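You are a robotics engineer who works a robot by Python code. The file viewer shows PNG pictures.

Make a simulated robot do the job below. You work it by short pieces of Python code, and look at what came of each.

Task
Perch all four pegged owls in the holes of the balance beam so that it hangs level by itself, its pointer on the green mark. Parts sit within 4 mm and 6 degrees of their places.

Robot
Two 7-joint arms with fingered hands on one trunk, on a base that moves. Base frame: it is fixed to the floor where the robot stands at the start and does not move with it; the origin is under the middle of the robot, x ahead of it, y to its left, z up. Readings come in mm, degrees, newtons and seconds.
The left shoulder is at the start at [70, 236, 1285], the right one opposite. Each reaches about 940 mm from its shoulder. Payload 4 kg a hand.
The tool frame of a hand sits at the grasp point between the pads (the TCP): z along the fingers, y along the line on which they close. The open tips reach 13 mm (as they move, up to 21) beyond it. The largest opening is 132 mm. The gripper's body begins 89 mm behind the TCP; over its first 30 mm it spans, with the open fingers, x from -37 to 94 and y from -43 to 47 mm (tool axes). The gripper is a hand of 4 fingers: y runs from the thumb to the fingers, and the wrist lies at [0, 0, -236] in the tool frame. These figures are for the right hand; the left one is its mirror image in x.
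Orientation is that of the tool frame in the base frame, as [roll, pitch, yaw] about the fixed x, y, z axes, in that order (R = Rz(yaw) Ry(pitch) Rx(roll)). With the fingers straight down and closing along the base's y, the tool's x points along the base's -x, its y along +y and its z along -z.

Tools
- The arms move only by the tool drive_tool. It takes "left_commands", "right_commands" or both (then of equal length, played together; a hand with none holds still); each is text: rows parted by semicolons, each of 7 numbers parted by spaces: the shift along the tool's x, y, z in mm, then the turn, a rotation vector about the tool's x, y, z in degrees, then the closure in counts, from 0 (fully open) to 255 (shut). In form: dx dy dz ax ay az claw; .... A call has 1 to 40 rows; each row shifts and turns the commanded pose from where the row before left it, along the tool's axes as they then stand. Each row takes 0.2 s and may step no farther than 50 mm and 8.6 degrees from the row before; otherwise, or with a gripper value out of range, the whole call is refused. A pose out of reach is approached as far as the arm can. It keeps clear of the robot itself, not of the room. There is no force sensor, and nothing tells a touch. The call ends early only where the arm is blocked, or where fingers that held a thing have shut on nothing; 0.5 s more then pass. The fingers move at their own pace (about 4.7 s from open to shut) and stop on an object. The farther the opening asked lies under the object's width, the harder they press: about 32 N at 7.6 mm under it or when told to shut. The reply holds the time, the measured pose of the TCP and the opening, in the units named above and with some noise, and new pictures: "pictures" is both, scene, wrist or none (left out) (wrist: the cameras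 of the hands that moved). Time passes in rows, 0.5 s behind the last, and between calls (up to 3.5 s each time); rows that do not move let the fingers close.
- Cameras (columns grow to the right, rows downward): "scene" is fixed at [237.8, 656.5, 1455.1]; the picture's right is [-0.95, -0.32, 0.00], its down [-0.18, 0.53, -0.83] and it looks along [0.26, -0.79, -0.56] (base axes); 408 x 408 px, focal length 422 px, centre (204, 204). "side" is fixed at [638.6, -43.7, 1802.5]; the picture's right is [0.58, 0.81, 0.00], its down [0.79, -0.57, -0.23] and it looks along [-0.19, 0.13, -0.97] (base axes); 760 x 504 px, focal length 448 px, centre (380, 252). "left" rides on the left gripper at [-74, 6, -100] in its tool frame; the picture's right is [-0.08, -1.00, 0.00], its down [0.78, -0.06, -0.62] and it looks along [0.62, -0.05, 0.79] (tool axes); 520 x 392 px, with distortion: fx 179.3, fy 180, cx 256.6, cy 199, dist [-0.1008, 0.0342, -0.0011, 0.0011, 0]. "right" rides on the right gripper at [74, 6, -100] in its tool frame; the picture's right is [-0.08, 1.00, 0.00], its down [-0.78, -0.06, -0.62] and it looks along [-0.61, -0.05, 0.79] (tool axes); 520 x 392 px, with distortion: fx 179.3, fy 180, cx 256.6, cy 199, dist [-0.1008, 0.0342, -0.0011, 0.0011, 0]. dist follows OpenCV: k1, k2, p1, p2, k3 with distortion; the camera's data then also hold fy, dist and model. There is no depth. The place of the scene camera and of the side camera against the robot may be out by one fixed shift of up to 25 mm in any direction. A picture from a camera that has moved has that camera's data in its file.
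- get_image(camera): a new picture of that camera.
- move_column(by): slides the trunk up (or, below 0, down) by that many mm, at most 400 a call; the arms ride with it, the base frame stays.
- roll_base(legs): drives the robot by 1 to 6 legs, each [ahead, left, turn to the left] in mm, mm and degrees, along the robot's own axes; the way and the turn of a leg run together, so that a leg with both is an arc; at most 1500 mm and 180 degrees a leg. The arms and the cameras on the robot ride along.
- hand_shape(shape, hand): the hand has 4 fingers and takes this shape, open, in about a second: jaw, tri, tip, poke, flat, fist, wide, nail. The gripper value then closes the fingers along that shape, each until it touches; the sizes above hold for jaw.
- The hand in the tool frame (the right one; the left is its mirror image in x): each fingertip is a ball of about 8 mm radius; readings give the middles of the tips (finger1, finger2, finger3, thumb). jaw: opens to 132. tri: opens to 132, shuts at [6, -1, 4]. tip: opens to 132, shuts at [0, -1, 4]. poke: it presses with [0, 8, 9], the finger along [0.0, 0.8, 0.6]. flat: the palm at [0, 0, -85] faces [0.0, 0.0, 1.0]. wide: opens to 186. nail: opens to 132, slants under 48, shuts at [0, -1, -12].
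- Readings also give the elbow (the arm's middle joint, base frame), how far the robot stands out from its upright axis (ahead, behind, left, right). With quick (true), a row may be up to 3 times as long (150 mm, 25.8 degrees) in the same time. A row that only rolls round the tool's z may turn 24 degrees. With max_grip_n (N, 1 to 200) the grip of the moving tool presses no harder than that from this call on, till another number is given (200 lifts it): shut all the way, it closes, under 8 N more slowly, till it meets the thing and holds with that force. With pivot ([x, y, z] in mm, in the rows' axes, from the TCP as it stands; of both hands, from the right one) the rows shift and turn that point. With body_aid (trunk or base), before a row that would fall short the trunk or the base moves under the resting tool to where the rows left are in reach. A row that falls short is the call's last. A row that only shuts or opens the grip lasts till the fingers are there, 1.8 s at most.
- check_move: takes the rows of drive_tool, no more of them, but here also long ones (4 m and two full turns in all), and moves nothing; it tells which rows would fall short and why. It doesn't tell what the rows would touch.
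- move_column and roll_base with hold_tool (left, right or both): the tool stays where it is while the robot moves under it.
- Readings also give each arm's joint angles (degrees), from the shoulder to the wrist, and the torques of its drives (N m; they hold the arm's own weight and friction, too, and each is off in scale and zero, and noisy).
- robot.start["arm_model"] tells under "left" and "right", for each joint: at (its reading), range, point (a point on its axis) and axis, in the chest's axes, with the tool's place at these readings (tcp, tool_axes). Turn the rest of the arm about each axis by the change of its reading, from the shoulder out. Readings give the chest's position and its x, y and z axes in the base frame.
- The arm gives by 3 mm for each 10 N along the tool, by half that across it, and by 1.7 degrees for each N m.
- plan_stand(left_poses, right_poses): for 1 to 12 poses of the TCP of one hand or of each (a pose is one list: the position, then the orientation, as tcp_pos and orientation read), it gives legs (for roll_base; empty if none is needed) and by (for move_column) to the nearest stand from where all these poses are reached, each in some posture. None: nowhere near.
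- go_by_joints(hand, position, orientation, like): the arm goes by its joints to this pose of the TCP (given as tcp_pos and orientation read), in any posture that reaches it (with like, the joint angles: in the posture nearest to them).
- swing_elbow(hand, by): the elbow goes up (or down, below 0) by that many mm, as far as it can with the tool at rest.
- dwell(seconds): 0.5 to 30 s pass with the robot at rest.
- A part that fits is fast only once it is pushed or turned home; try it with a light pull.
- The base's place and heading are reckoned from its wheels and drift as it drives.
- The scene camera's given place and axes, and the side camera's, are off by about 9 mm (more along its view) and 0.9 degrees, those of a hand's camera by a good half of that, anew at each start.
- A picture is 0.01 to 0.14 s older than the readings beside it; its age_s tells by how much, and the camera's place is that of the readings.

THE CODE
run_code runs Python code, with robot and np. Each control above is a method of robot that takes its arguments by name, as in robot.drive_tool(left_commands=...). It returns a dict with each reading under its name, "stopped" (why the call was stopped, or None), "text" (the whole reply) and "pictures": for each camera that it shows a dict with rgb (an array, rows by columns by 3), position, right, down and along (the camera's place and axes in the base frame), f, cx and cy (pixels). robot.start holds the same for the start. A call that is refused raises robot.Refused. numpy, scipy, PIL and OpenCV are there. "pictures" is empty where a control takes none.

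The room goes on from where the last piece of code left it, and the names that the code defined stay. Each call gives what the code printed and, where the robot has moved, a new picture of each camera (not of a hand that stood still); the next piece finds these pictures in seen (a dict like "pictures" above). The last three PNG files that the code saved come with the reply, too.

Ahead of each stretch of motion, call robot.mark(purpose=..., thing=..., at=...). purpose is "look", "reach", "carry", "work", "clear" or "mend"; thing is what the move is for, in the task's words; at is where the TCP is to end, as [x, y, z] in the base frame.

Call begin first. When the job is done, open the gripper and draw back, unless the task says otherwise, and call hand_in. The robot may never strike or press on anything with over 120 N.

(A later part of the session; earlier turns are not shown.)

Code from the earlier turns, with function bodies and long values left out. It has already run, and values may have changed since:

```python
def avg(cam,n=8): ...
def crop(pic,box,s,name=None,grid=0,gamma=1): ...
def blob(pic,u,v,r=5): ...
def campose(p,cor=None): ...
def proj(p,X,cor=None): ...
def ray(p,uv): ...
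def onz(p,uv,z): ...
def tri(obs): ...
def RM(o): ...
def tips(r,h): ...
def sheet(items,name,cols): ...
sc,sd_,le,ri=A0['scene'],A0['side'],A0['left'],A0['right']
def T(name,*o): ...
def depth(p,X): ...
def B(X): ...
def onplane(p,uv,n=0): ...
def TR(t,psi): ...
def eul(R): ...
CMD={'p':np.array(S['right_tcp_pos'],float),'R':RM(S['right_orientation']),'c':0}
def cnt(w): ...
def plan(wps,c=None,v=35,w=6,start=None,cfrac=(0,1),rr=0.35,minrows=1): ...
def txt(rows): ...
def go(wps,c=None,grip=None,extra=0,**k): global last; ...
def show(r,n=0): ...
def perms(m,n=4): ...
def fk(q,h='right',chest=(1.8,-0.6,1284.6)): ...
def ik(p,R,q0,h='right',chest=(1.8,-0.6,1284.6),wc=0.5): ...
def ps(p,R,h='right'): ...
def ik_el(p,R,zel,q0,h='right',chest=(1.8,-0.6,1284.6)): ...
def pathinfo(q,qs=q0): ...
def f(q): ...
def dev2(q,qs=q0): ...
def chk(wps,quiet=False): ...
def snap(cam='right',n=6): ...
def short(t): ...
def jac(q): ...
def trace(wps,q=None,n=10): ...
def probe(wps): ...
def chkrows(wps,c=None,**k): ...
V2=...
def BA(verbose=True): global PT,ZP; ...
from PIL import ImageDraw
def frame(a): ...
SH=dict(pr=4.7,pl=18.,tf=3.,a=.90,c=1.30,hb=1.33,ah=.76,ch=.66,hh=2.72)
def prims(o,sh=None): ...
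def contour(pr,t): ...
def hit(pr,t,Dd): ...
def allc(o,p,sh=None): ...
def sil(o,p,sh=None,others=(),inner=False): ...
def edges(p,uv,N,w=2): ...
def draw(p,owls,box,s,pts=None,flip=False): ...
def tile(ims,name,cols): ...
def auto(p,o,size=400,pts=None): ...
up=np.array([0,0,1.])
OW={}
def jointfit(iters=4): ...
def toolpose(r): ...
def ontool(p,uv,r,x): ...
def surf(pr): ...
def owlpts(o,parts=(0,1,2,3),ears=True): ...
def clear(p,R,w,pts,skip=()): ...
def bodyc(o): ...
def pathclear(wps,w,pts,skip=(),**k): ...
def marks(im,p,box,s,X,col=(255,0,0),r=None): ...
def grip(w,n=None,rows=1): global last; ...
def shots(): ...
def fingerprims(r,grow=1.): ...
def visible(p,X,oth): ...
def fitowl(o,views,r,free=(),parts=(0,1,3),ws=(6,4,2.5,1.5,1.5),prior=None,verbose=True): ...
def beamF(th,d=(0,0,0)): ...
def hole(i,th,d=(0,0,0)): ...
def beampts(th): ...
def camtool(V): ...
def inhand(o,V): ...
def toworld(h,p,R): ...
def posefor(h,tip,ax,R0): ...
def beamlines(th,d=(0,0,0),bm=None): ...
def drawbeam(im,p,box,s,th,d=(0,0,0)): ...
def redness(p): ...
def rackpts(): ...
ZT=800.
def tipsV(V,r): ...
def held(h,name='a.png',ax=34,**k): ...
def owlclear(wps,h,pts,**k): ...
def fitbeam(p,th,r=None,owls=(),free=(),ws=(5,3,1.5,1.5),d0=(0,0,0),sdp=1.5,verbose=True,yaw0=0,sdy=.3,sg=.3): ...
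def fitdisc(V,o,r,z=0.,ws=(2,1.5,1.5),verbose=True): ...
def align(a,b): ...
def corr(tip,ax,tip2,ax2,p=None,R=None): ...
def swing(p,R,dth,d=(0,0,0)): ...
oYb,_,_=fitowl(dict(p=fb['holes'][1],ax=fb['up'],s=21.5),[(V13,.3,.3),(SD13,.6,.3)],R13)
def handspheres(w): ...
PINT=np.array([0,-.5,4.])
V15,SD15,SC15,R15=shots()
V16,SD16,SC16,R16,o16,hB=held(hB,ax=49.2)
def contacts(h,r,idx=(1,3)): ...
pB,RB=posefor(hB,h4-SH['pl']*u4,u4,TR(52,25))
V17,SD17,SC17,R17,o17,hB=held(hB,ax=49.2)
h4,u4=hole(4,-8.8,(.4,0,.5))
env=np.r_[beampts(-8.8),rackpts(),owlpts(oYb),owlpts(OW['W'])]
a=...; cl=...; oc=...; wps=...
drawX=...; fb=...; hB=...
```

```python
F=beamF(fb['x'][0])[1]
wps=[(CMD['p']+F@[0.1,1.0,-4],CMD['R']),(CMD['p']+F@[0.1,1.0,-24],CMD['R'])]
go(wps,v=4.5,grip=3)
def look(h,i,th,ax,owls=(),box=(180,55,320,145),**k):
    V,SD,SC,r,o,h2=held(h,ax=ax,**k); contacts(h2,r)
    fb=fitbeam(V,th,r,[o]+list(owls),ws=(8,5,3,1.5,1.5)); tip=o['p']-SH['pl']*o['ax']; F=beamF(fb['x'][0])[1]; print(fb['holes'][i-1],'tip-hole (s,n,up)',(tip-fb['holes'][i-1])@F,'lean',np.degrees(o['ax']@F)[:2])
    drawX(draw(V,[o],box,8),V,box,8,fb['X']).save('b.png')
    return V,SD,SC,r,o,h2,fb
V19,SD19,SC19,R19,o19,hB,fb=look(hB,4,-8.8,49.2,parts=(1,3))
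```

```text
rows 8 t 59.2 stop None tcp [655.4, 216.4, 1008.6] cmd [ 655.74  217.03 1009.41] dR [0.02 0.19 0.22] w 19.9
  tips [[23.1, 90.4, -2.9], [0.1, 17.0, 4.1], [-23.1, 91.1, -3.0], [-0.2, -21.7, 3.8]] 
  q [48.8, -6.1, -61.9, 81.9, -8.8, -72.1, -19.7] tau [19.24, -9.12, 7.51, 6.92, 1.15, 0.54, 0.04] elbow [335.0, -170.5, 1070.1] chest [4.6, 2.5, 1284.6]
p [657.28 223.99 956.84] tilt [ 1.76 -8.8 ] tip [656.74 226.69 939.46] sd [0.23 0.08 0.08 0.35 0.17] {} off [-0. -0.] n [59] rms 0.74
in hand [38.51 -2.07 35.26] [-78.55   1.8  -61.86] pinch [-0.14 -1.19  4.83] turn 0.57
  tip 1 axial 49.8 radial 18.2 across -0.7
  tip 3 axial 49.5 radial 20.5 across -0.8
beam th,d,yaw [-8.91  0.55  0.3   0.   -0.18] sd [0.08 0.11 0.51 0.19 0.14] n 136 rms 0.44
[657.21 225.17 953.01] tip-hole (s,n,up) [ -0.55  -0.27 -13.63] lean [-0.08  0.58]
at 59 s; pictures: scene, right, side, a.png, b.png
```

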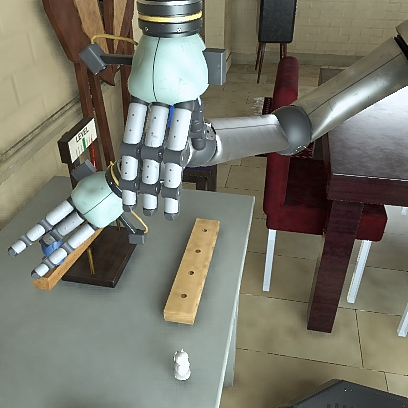

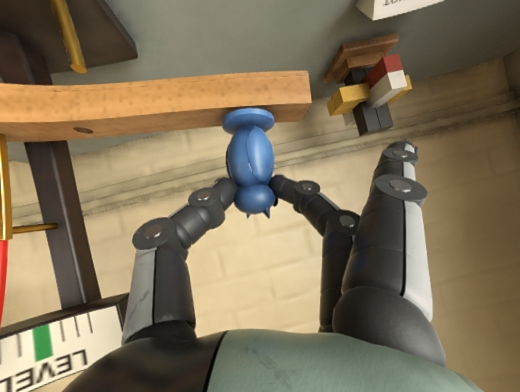

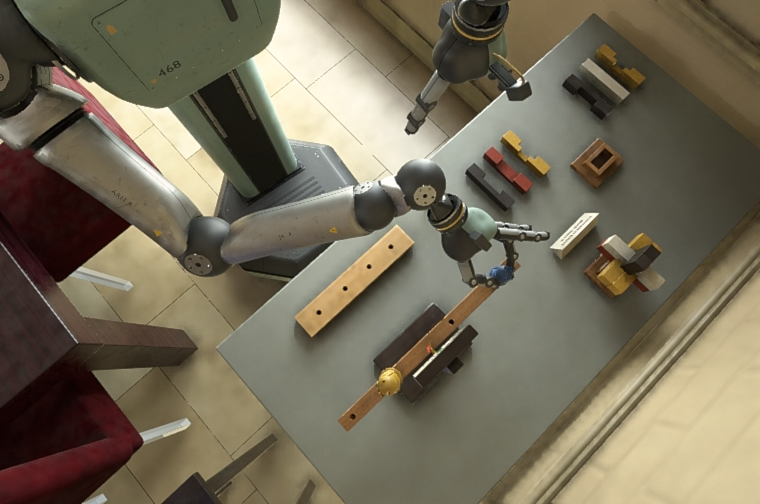

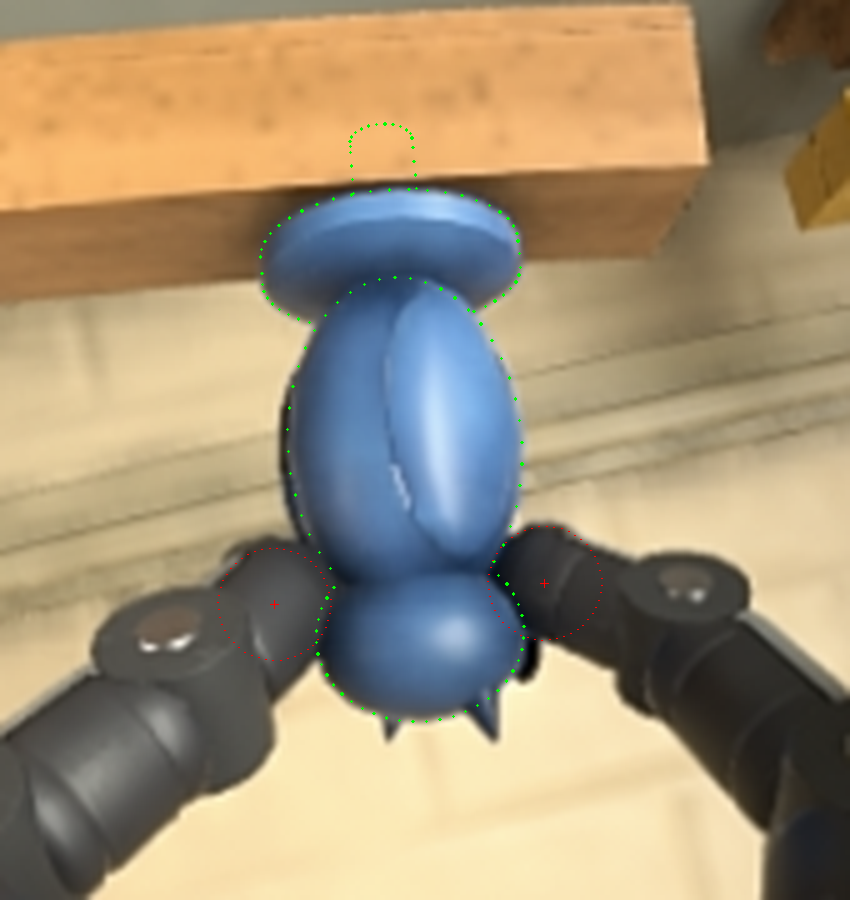

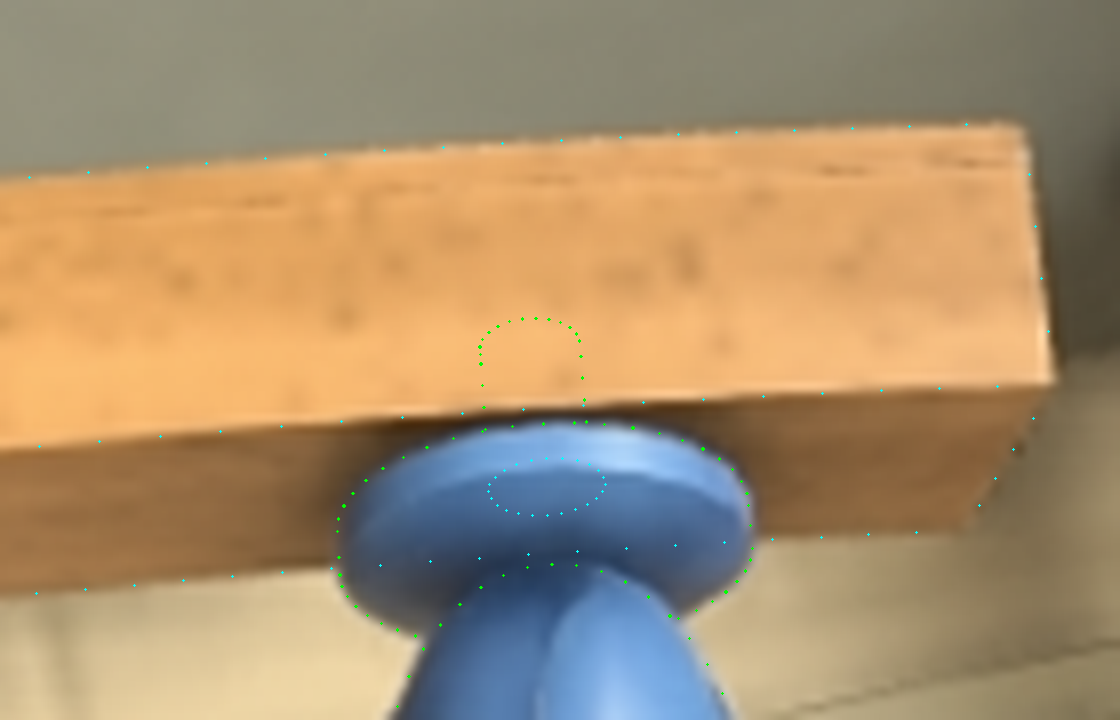

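```python
F=beamF(-8.9)[1]; ps_=CMD['p']+F@[0.3,0,-4]; Rs_=CMD['R']
wps=[(ps_,Rs_)]+[swing(ps_,Rs_,a) for a in (3.6,7.2,10.8,14.4)]
a=chkrows(wps,v=7,w=2); print(a)
if a=='ok':
    go(wps,v=7,w=2,grip=3)
    V20,SD20,SC20,R20,o20,hB,fb=look(hB,4,5.5,49.2,parts=(1,3))
    gap=(o20['p']-fb['holes'][3]); print(gap)
    if np.linalg.norm(gap)<3.5:
        robot.mark(purpose='clear',thing='blue owl',at=(CMD['p']-50*CMD['R'][:,2]).round(0).tolist())
        grip(52)
        V21,SD21,SC21,R21=shots(); fb=fitbeam(V21,7.5,R21,[o20],ws=(12,8,5,3,1.5,1.5))
```

```text
ok
rows 11 t 61.9 stop None tcp [654.5, 213.5, 958.0] cmd [656.08 214.49 959.53] dR [0.28 0.15 0.07] w 19.7
  tips [[23.1, 90.4, -2.9], [0.1, 17.0, 4.1], [-23.1, 91.1, -3.0], [-0.2, -21.7, 3.8]] 
  q [53.3, -8.6, -72.6, 72.6, -7.3, -74.9, -20.8] tau [18.45, -9.97, 8.53, 6.12, 1.01, 0.15, 0.01] elbow [347.6, -155.9, 1088.2] chest [4.4, 2.6, 1284.6]
p [658.78 207.94 907.11] tilt [1.23 6.  ] tip [658.4  206.1  889.61] sd [0.26 0.08 0.08 0.39 0.17] {} off [-0. -0.] n [60] rms 0.83
in hand [38.77 -2.44 34.13] [-80.16   2.64 -59.73] pinch [-0.66 -1.14  4.74] turn 1.6
  tip 1 axial 49.4 radial 18.2 across -1.0
  tip 3 axial 48.8 radial 20.6 across -1.0
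beam th,d,yaw [ 5.81  0.24  0.55  1.7  -0.15] sd [0.08 0.15 0.57 0.13 0.14] n 135 rms 0.49
[659.13 208.37 907.66] tip-hole (s,n,up) [ -0.32  -1.02 -18.17] lean [-0.01  2.01]
[-0.35 -0.43 -0.55]
rows 0 t 63.8 stop None tcp [655.6, 213.1, 958.2] cmd [656.08 214.49 959.53] dR [-0.14  0.01  0.03] w 49.8
  tips [[23.3, 100.0, -9.7], [-0.1, 33.2, 5.9], [-22.7, 99.3, -9.3], [0.6, -35.3, 3.8]] 
  q [53.4, -8.7, -72.9, 72.6, -7.4, -75.2, -20.9] tau [18.63, -9.17, 7.74, 5.75, 1.01, 0.19, 0.06] elbow [345.5, -153.3, 1091.6] chest [4.5, 2.6, 1284.6]
beam th,d,yaw [ 8.57  0.64  0.81  1.42 -0.06] sd [0.09 0.15 0.58 0.14 0.14] n 139 rms 0.55
at 64 s; pictures: scene, right, side, a.png, b.png
```

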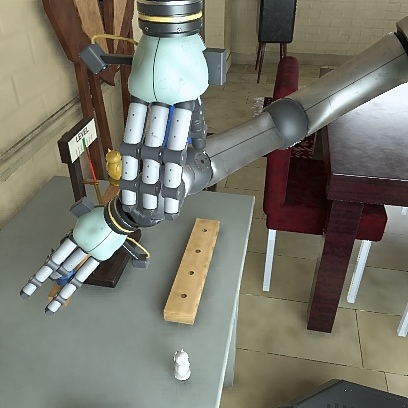

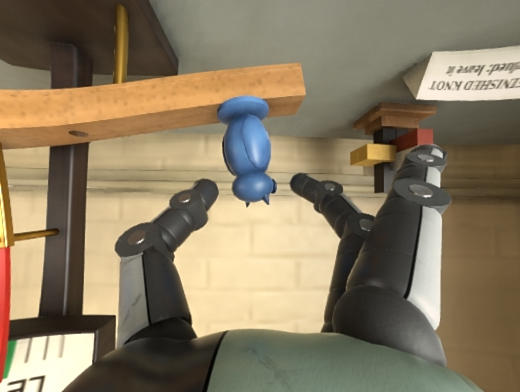

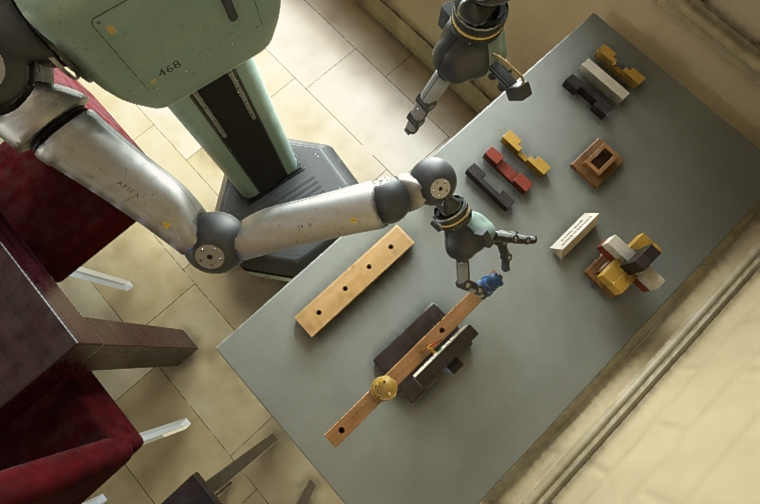

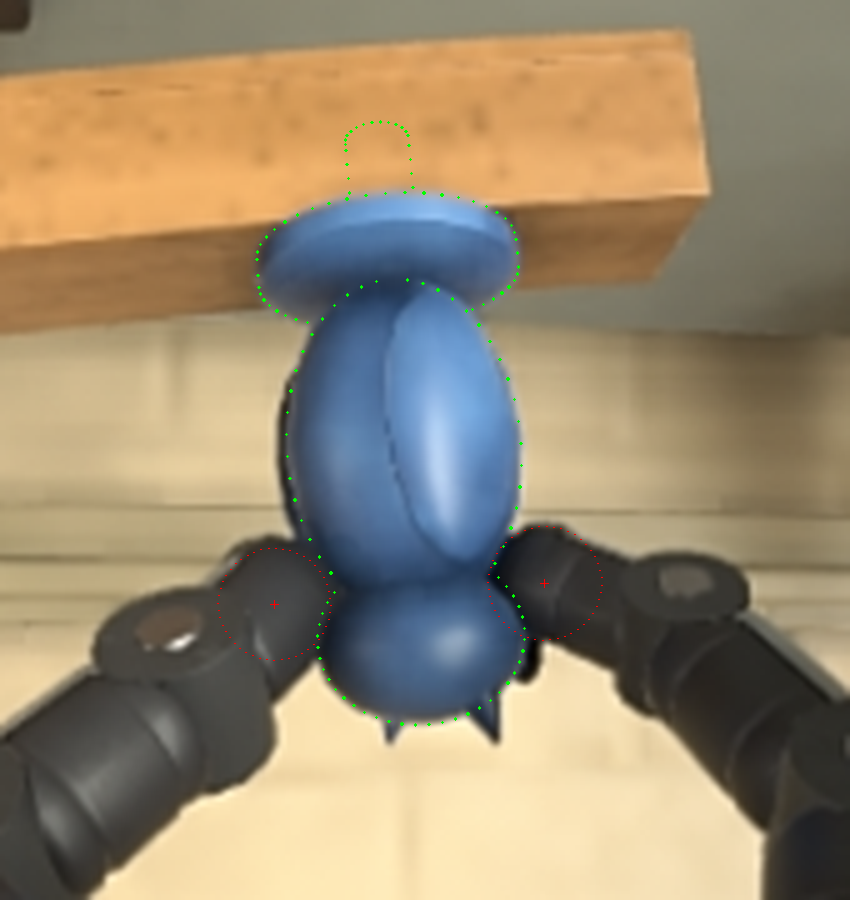

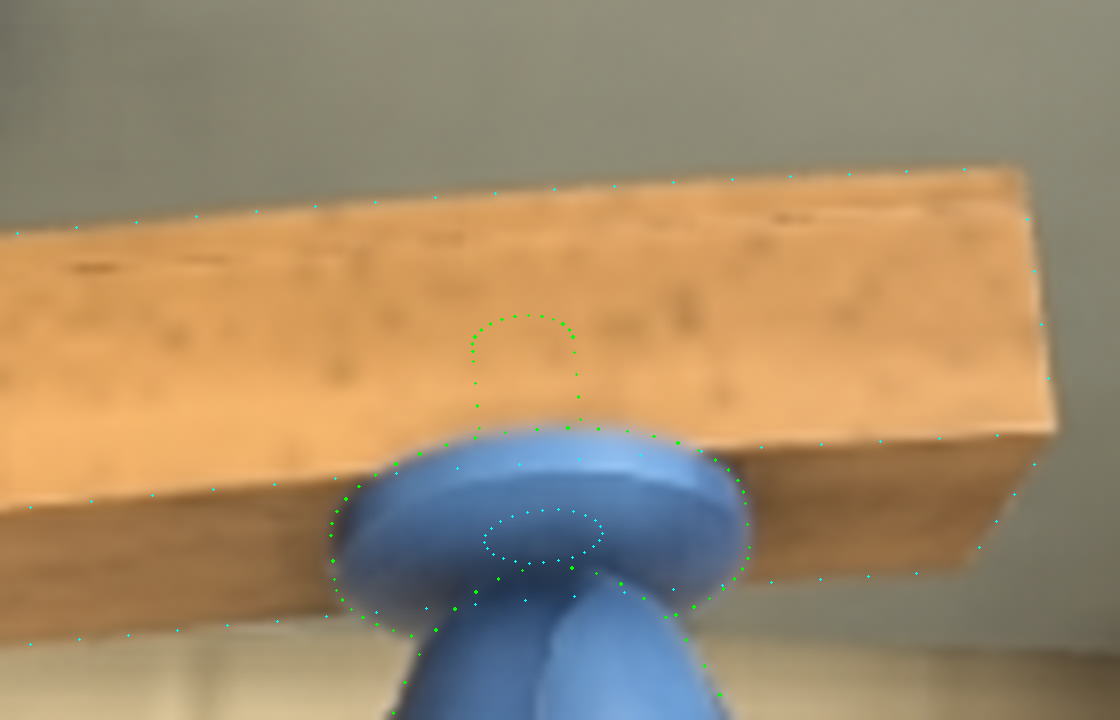

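```python
oW,_,E=fitowl(OW['W'],[(V2,.4,.5),(V15,.5,.7),(sd_,.6,.3),(sc,.5,.3),(ri,.6,.4)],None,free=('s',),parts=(0,1,2,3),ws=(2,1.5,1.5),prior=lambda o,s:np.r_[np.degrees(o['ax'][:2])/.05,(o['p'][2]-s['pl']-ZT)/.5]); oW['ax']=up
def perched(th,ks): return [dict(p=hole(i,th)[0],ax=hole(i,th)[1],s=s) for i,s in [(1,13.3),(2,21.5),(3,15.85),(4,18.72)] if i in ks]
def envat(th,ks): return np.concatenate([beampts(th),rackpts()]+[owlpts(o) for o in perched(th,ks)])
env=envat(8.6,(2,4))
h1,u1=hole(1,8.6); axW=36.3
hW0=dict(p=PINT-axW*TR(52,0).T@up,ax=TR(52,0).T@up,s=13.3)
for psi in (25,32,40,48):
    p,Rr=posefor(hW0,h1-SH['pl']*u1,u1,TR(52,psi)); print(psi,clear(p,Rr,45,env))
back=(CMD['p']-45*CMD['R'][:,2],CMD['R'])
for psi in (35,45,55):
    R=TR(52,psi); g=oW['p']+axW*up-R@PINT; p,Rr=posefor(hW0,h1+10*u1,u1,TR(52,38))
    wps=[back,(g+[15,-5,48],R),(g,R),(g+[15,-15,45],R),([560,-60,1030],Rr),(p,Rr),(p-28*u1,Rr),swing(p-28*u1,Rr,-16)]
    print(psi,short(chk(wps,True)),pathclear(wps[:3],45,env),pathclear(wps[:3],42,owlpts(oW)))
```

```text
p [414.44 265.58 817.31] tilt [-0.02  0.01] tip [414.45 265.58 799.71] sd [0.23 0.37 0.32 0.05 0.05 0.04] {'s': 13.158} off [-0.12 -0.27 -0.2  -0.15 -0.2  -0.24 -0.13 -0.   -0.    0.13] n [123, 118, 70, 88, 96] rms 0.82
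25 (4.9, 'f3c')
32 (16.7, 'f3c')
40 (27.5, 'f2c')
48 (27.9, 'f2c')
35 ok (6.9, 't3', [655.0, 214.0, 960.0]) (8.5, 'f2c', [415.0, 263.0, 866.0])
45 ok (6.9, 't3', [655.0, 214.0, 960.0]) (8.3, 'f2c', [415.0, 263.0, 866.0])
55 ok (6.9, 't3', [655.0, 214.0, 960.0]) (7.6, 'f2c', [419.0, 261.0, 877.0])
at 64 s; pictures: scene, side
```

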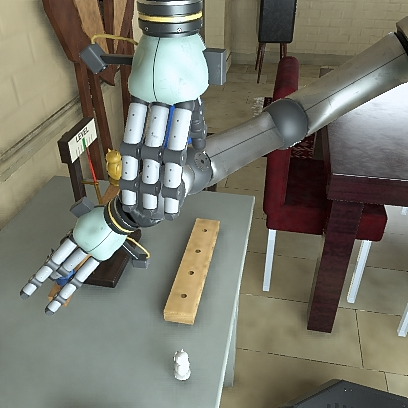

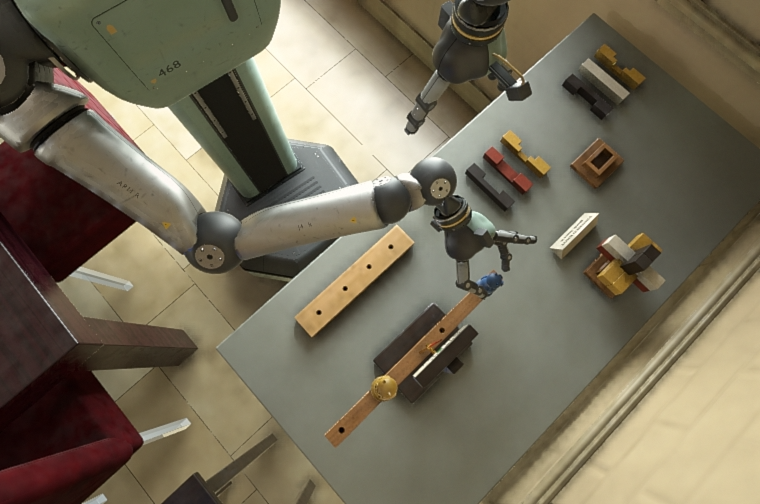

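```python
R=TR(52,38); g=oW['p']+axW*up-R@PINT
wps=[back,(g+[10,4,42],R)]
a=chkrows(wps,v=28); print(a,pathclear(wps,42,owlpts(oW)))
if a=='ok':
    robot.mark(purpose='reach',thing='white owl',at=g.round(0).tolist())
    go(wps,cnt(40),v=28,cfrac=(.4,.7),extra=1)
    V22,SD22,SC22,R22=shots()
    o22,_,E=fitowl(oW,[(V22,.3,.4),(sd_,.6,.3),(sc,.5,.3)],None,free=('s',),ws=(4,2,1.5,1.5),prior=lambda o,s:np.r_[np.degrees(o['ax'][:2])/.1,(o['p'][2]-s['pl']-ZT)/.5])
    box=(170,50,340,220); marks(draw(V22,[o22],box,5),V22,box,5,tipsV(V22,R22),r=8).save('a.png')
```

```text
ok (25.3, 'f2c', [422.0, 268.0, 898.0])
rows 14 t 67.4 stop None tcp [419.6, 266.1, 898.7] cmd [421.65 268.03 898.07] dR [ 0.1   0.08 -0.14] w 41.0
  tips [[23.5, 101.9, -12.4], [0.0, 28.4, 5.5], [-22.9, 102.6, -12.2], [0.3, -30.9, 4.3]] 
  q [50.5, -0.2, -98.0, 101.2, -1.8, -71.9, -14.4] tau [12.83, -8.93, 9.6, 5.29, 1.04, 0.17, 0.03] elbow [333.9, -201.5, 1059.9] chest [3.1, 1.6, 1284.4]
p [414.26 265.78 816.92] tilt [-0.02 -0.01] tip [414.27 265.78 799.32] sd [0.3  0.27 0.28 0.09 0.09 0.04] {'s': 13.139} off [ 0.1  -0.49 -0.2  -0.19 -0.23 -0.24] n [83, 60, 74] rms 0.91
at 67 s; pictures: scene, right, side, a.png
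```

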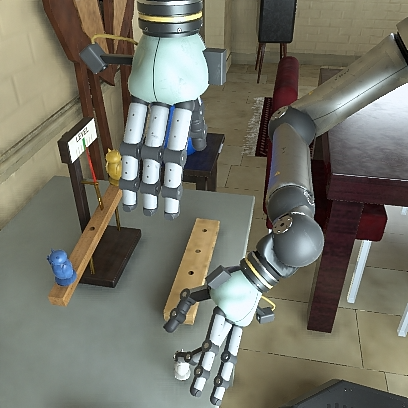

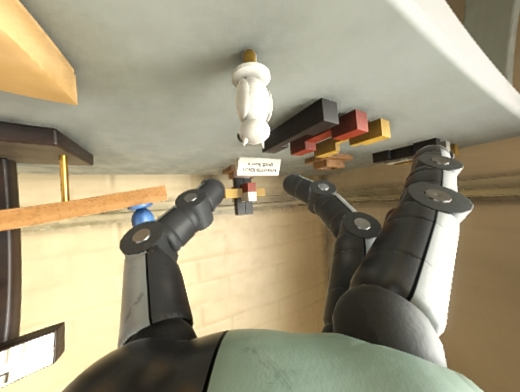

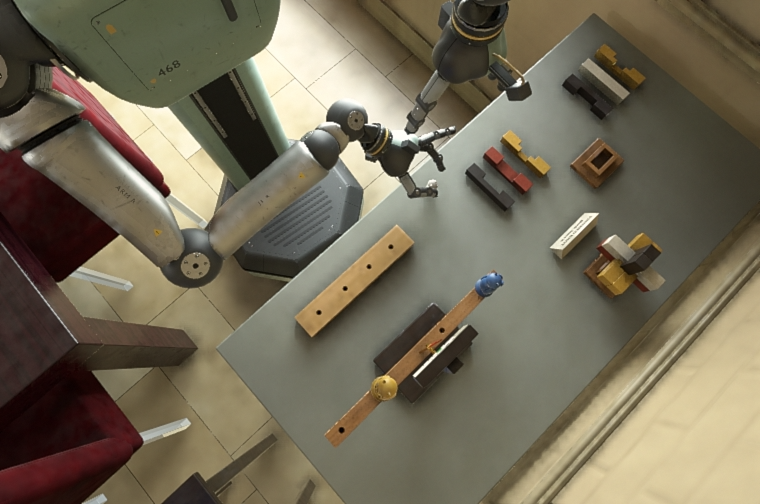

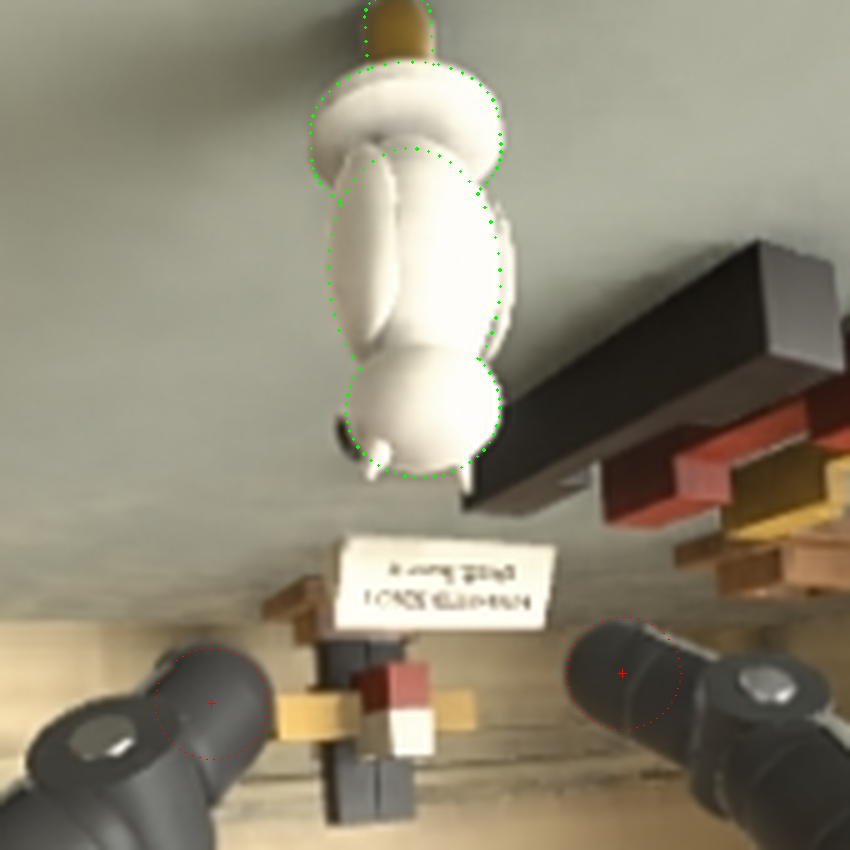

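```python
def groove(s,r=8.5):
    a=np.linspace(0,2*np.pi,721); P_=np.r_[np.c_[SH['a']*s*np.cos(a),SH['tf']+s*(SH['hb']+SH['c']*np.sin(a))],np.c_[SH['ah']*s*np.cos(a),SH['tf']+s*(2.78+.62*np.sin(a))]]
    zs=np.linspace(SH['tf']+1.5*s,SH['tf']+2.75*s,200); rad=[np.max(P_[:,0]+np.sqrt(np.clip(r*r-(P_[:,1]-z)**2,0,None))-1e3*(abs(P_[:,1]-z)>r)) for z in zs]; i=np.argmin(rad); return zs[i].round(1),rad[i].round(1),rad[-1].round(1)
print(groove(18.72),groove(15.85),groove(13.2))
oW=dict(p=o22['p'].copy(),ax=up,s=13.2); axW=float(groove(13.2)[0]+.3)
dv=camtool(V22)[0]-CMD['p']; print(dv)
g=oW['p']+axW*up-R@np.array([0,-.6,3.9])-dv*.8
go([(g,R)],v=12,extra=1)
V23,SD23,SC23,R23=shots()
o23,_,E=fitowl(oW,[(V23,.3,.001)],R23,free=('s',),ws=(4,2,1.5,1.5),prior=lambda o,s:np.r_[np.degrees(o['ax'][:2])/.2,(o['p']-oW['p'])/.7,(o['s']-13.2)/.08]); hW=inhand(o23,V23); print(hW['p']+axW*hW['ax']); contacts(hW,R23)
box=(170,70,340,240); marks(draw(V23,[o23],box,5),V23,box,5,tipsV(V23,R23),r=8).save('a.png')
box=(400,155,460,215); marks(draw(SD23,[o23],box,14),SD23,box,14,tipsV(V23,R23),r=8).save('b.png')
```

```text
(np.float64(46.9), np.float64(20.8), np.float64(23.3)) (np.float64(40.4), np.float64(19.1), np.float64(21.0)) (np.float64(34.3), np.float64(17.5), np.float64(18.9))
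[-1.76 -1.16 -1.14]
rows 7 t 68.9 stop None tcp [413.2, 265.7, 856.4] cmd [412.88 265.28 854.83] dR [ 0.1   0.08 -0.14] w 41.0
  tips [[23.5, 101.9, -12.4], [0.0, 28.4, 5.5], [-22.9, 102.6, -12.2], [0.3, -30.9, 4.3]] 
  q [52.4, -1.4, -106.6, 97.1, 4.8, -68.6, -11.9] tau [13.42, -8.26, 9.35, 5.6, 1.14, 0.21, 0.09] elbow [337.4, -200.0, 1067.5] chest [3.1, 1.6, 1284.4]
p [415.01 266.16 818.02] tilt [-0.1  -0.02] tip [415.04 266.17 800.42] sd [0.34 0.24 0.16 0.16 0.14 0.05] {'s': 13.302} off [-0.  0.] n [97] rms 1.08
[ 1.81 -1.09  4.61]
  tip 1 axial 35.5 radial 29.5 across 1.8
  tip 3 axial 35.9 radial 29.8 across 0.7
at 69 s; pictures: scene, right, side, a.png, b.png
```

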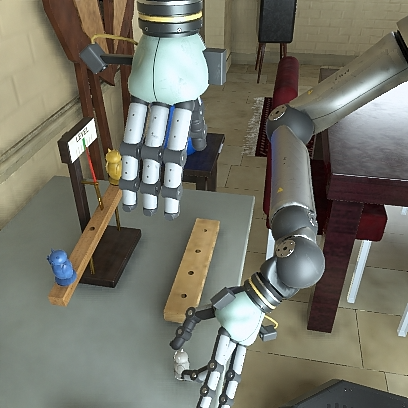

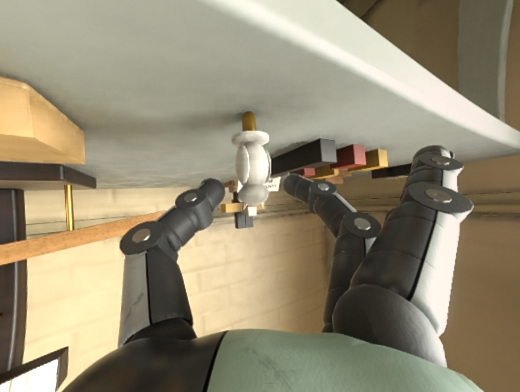

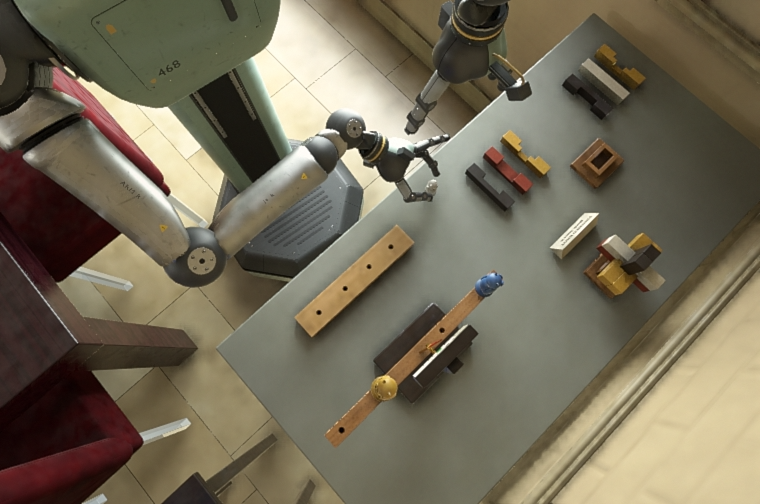

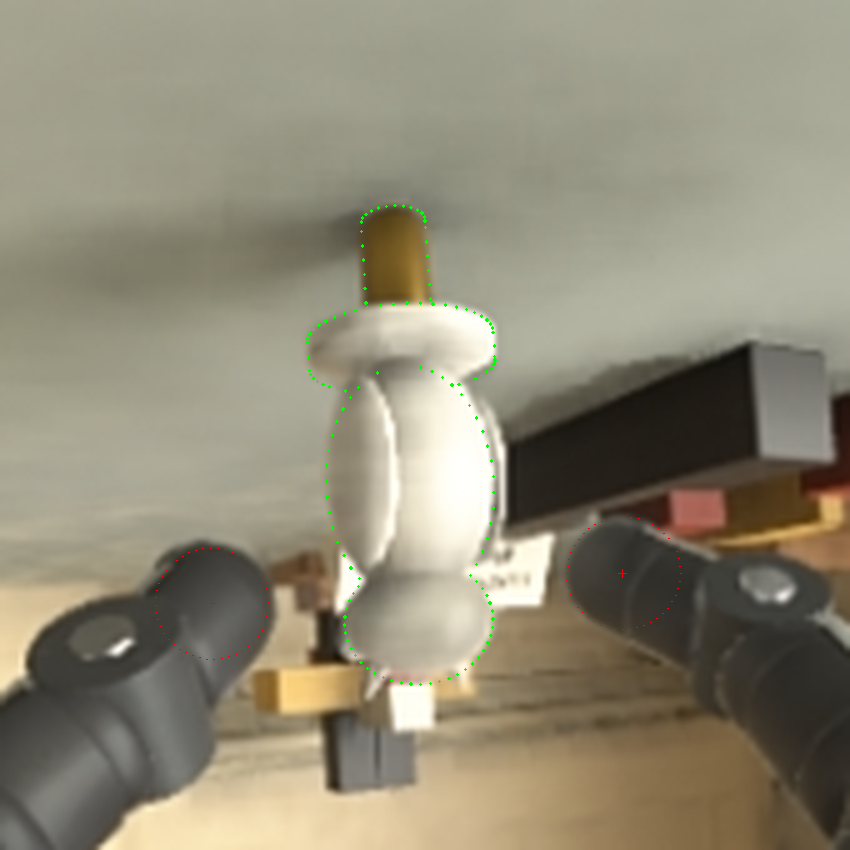

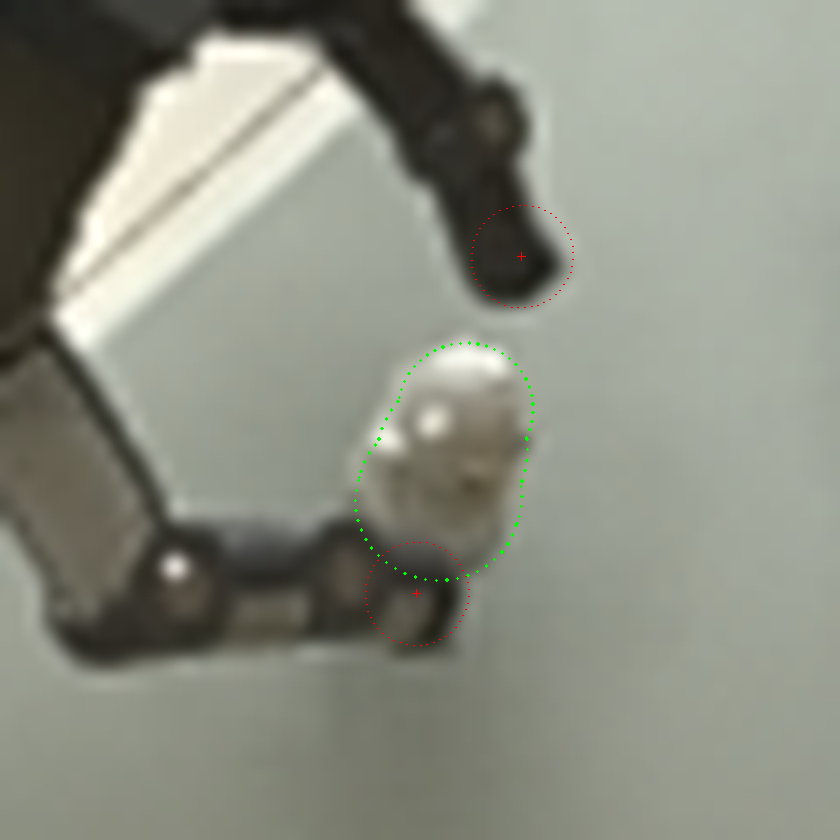

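```python
axW=35.9
grip(0,1.4,rows=2)
V24,SD24,SC24,R24,o24,hW=held(hW,ax=axW); contacts(hW,R24)
```

```text
rows 0 t 70.8 stop None tcp [413.1, 265.7, 856.4] cmd [412.88 265.28 854.83] dR [ 0.04  0.15 -0.04] w 16.8
  tips [[22.8, 98.0, -8.7], [0.0, 14.9, 5.1], [-23.8, 97.9, -9.0], [0.2, -18.6, 3.2]] 
  q [52.4, -1.4, -106.5, 97.1, 4.7, -68.6, -11.9] tau [13.47, -8.94, 9.6, 5.58, 1.15, 0.19, 0.12] elbow [337.4, -200.0, 1067.5] chest [3.1, 1.6, 1284.4]
p [417.37 266.27 818.27] tilt [-1.43  2.12] tip [417.8  265.62 800.69] sd [0.2  0.14 0.08 0.38 0.31] {} off [-0. -0.] n [83] rms 1.01
in hand [27.51 -2.6  27.37] [-78.93   4.62 -61.22] pinch [-0.82 -0.94  5.39] turn 2.52
  tip 1 axial 36.2 radial 15.9 across -0.7
  tip 3 axial 35.6 radial 17.8 across -2.4
at 71 s; pictures: scene, right, side, a.png
```

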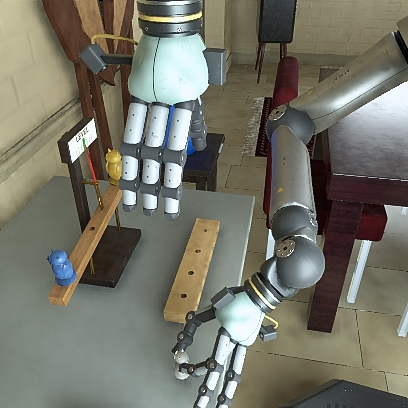

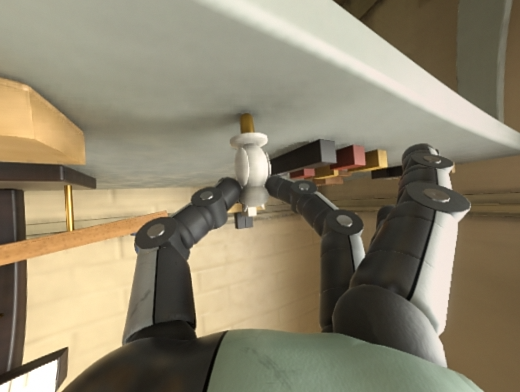

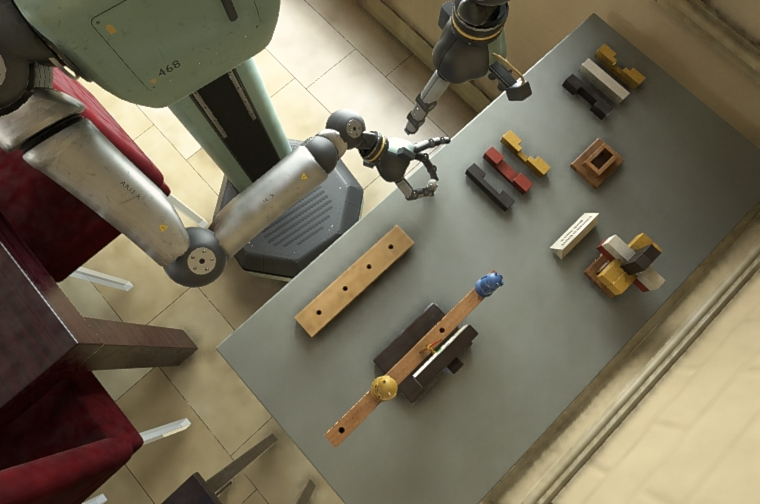

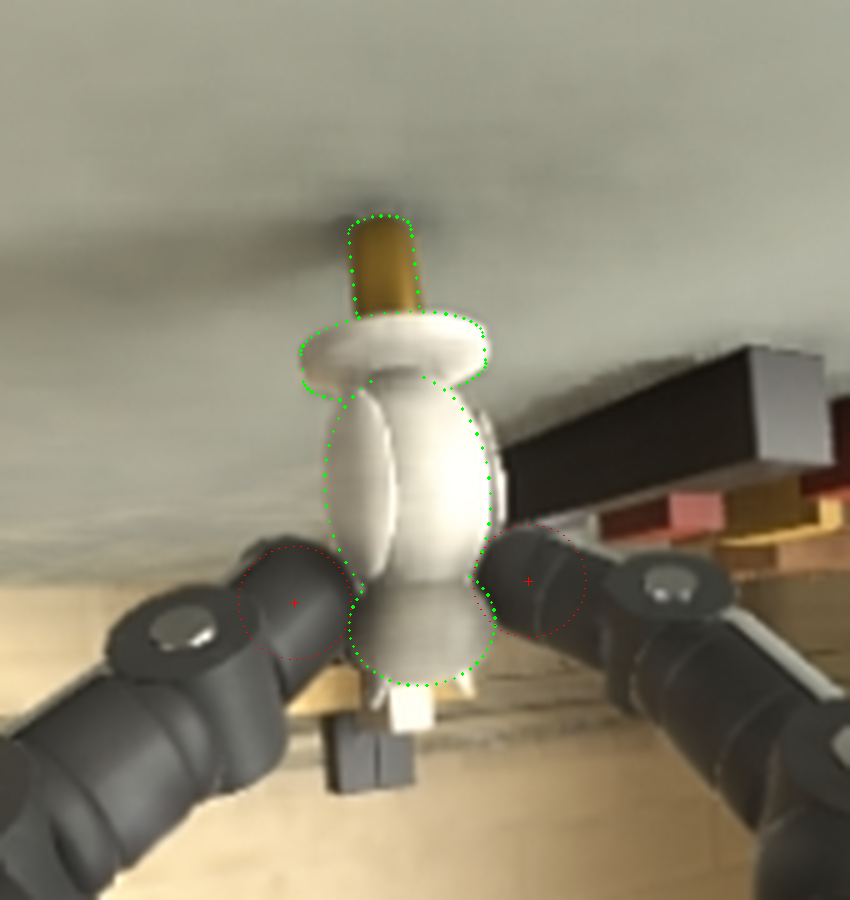

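```python
b1=(415,168,447,206); b2=(165,335,205,385); b3=(220,105,280,215)
tile([crop(SD23,b1,14,None,5),crop(SD24,b1,14,None,5),crop(SC23,b2,11,None,5),crop(SC24,b2,11,None,5)],'a.png',2)
tile([crop(V23,b3,9,None,10,1.6),crop(V24,b3,9,None,10,1.6)],'b.png',2)
oa,_,_=fitowl(o23,[(V23,.3,.001)],R24,ws=(1.5,1.5)); contacts(inhand(oa,V23),R24)
```

```text
p [415.25 266.31 817.99] tilt [-0.79 -0.39] tip [415.49 266.43 800.39] sd [0.19 0.14 0.09 0.36 0.28] {} off [-0. -0.] n [83] rms 1.05
  tip 1 axial 35.8 radial 16.0 across 1.7
  tip 3 axial 36.7 radial 17.6 across 0.1
at 71 s; pictures: a.png, b.png
```

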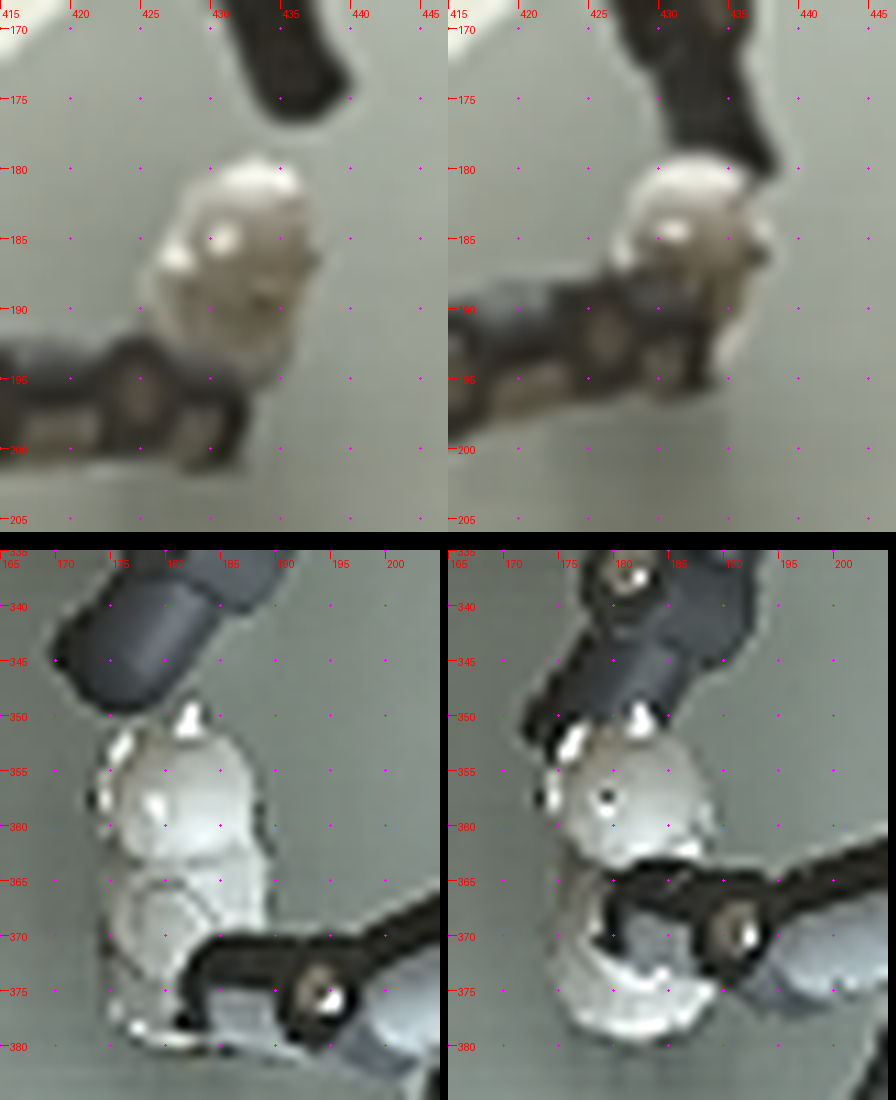

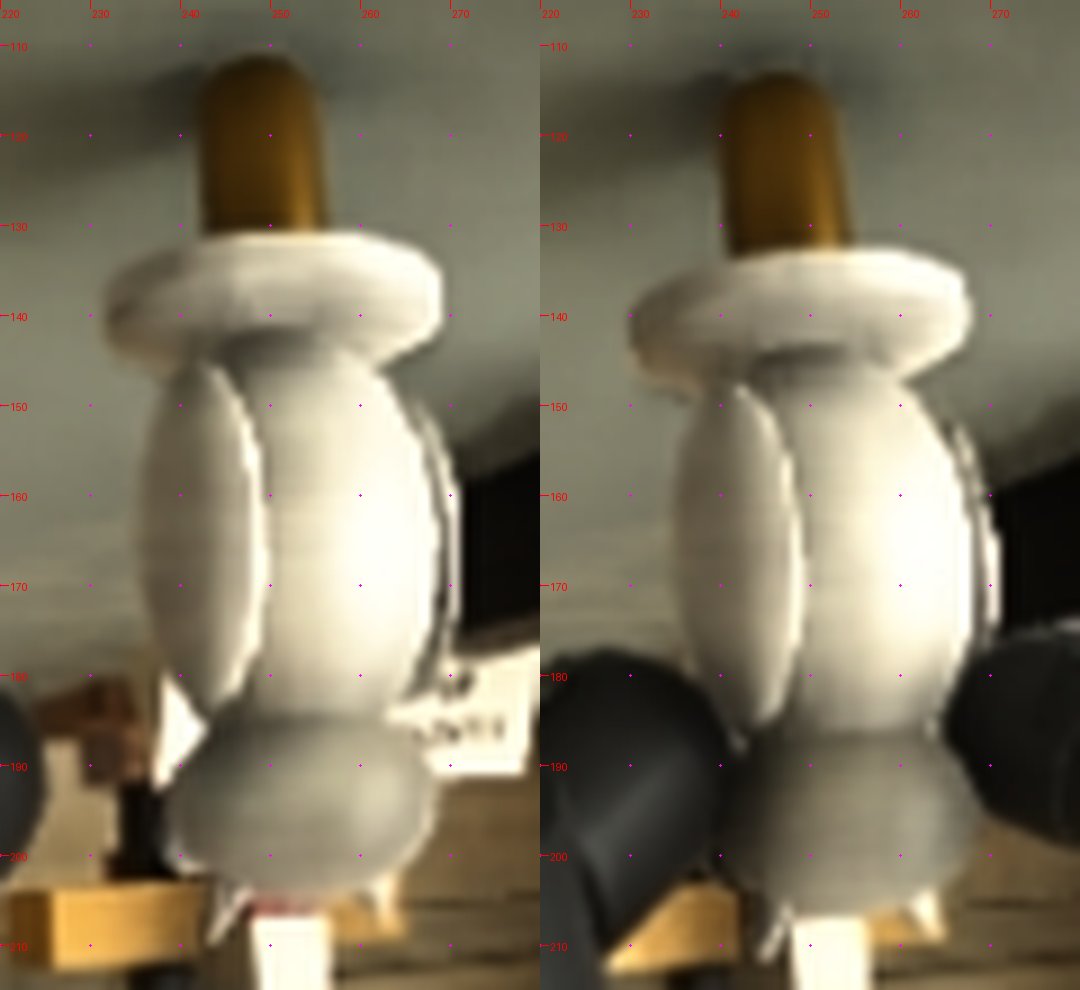

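```python
def acrossprior(V,val,sd,ax,zt=4.15):
    def pr(o,s):
        h=inhand(o,V); return [((np.array([0,0,zt])-h['p'])@np.cross([0,1,0],h['ax'])-val)/sd]
    return pr
o24,_,E=fitowl(dict(o24,p=o24['p']-[1.3,1,-.6]),[(V24,.3,.001)],R24,ws=(2,1.5,1.5),parts=(0,1,2,3),prior=lambda o,s:acrossprior(V24,.5,.05,axW)(o,s)+[np.degrees(o['ax']@[.79,.62,0])/.3]); hW=inhand(o24,V24); contacts(hW,R24)
h1,u1=hole(1,8.65,(.5,0,.3))
p1,RW=posefor(hW,h1+10*u1,u1,TR(52,36)); seat=p1-27.6*u1
wps=[(CMD['p']+[12,-12,42],CMD['R']),(p1+[-85,10,0],RW),(p1+10*u1+[-4,0,0],RW),(p1,RW)]
a=chkrows(wps+[(seat,RW),swing(seat,RW,-8),swing(seat,RW,-16)],v=36); cl=pathclear(wps,20,env); oc=owlclear(wps,hW,env); print(a,cl,oc)
if a=='ok' and cl[0]>10 and oc[0]>8:
    robot.mark(purpose='carry',thing='white owl',at=seat.round(0).tolist())
    go(wps,v=34,w=5,grip=1.4)
    V25,SD25,SC25,R25,o25,hW2,fb=look(hW,1,8.65,axW,owls=perched(8.65,(2,)),box=(180,75,320,165))
    box=(305,395,375,465); drawbeam(draw(SD25,[o25],box,12),SD25,box,12,8.65).save('c.png')
```

```text
p [415.97 265.36 818.86] tilt [-1.6   1.53] tip [416.46 264.89 801.28] sd [0.14 0.1  0.07 0.23 0.18] {} off [ 0. -0.] n [105] rms 1.13
  tip 1 axial 35.5 radial 16.0 across 1.2
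  tip 3 axial 35.1 radial 17.6 across -0.4
ok (29.7, 'f3c', [705.0, -159.0, 1020.0]) (10.5, [705.0, -159.0, 1020.0])
rows 21 t 76.2 stop None tcp [705.5, -159.0, 1017.8] cmd [ 705.41 -159.45 1019.79] dR [0.13 0.02 0.22] w 15.5
  tips [[23.1, 97.1, -7.5], [0.0, 14.9, 5.1], [-23.1, 97.9, -7.8], [-0.2, -18.9, 4.4]] 
  q [44.7, 35.8, -29.1, 96.2, -65.7, -34.2, -21.6] tau [19.57, 4.45, 8.97, 4.81, 1.4, 0.25, 0.03] elbow [297.4, -429.0, 1098.8] chest [2.7, 0.3, 1285.7]
p [ 710.07 -162.88  979.44] tilt [ 1.9  10.17] tip [ 709.48 -166.01  962.13] sd [0.25 0.16 0.09 0.41 0.29] {} off [ 0. -0.] n [86] rms 1.04
in hand [28.1  -1.96 26.82] [-82.21   3.21 -56.85] pinch [-1.41 -0.8   6.41] turn 3.66
  tip 1 axial 36.0 radial 15.8 across -1.9
  tip 3 axial 35.5 radial 18.2 across -2.3
beam th,d,yaw [8.45 1.49 0.13 0.94 0.05] sd [0.03 0.22 0.1  0.1  0.04] n 281 rms 0.6
[ 710.44 -168.    954.78] tip-hole (s,n,up) [ 1.   -0.69  7.58] lean [1.43 3.22]
at 76 s; pictures: scene, right, side, a.png, b.png, c.png
```

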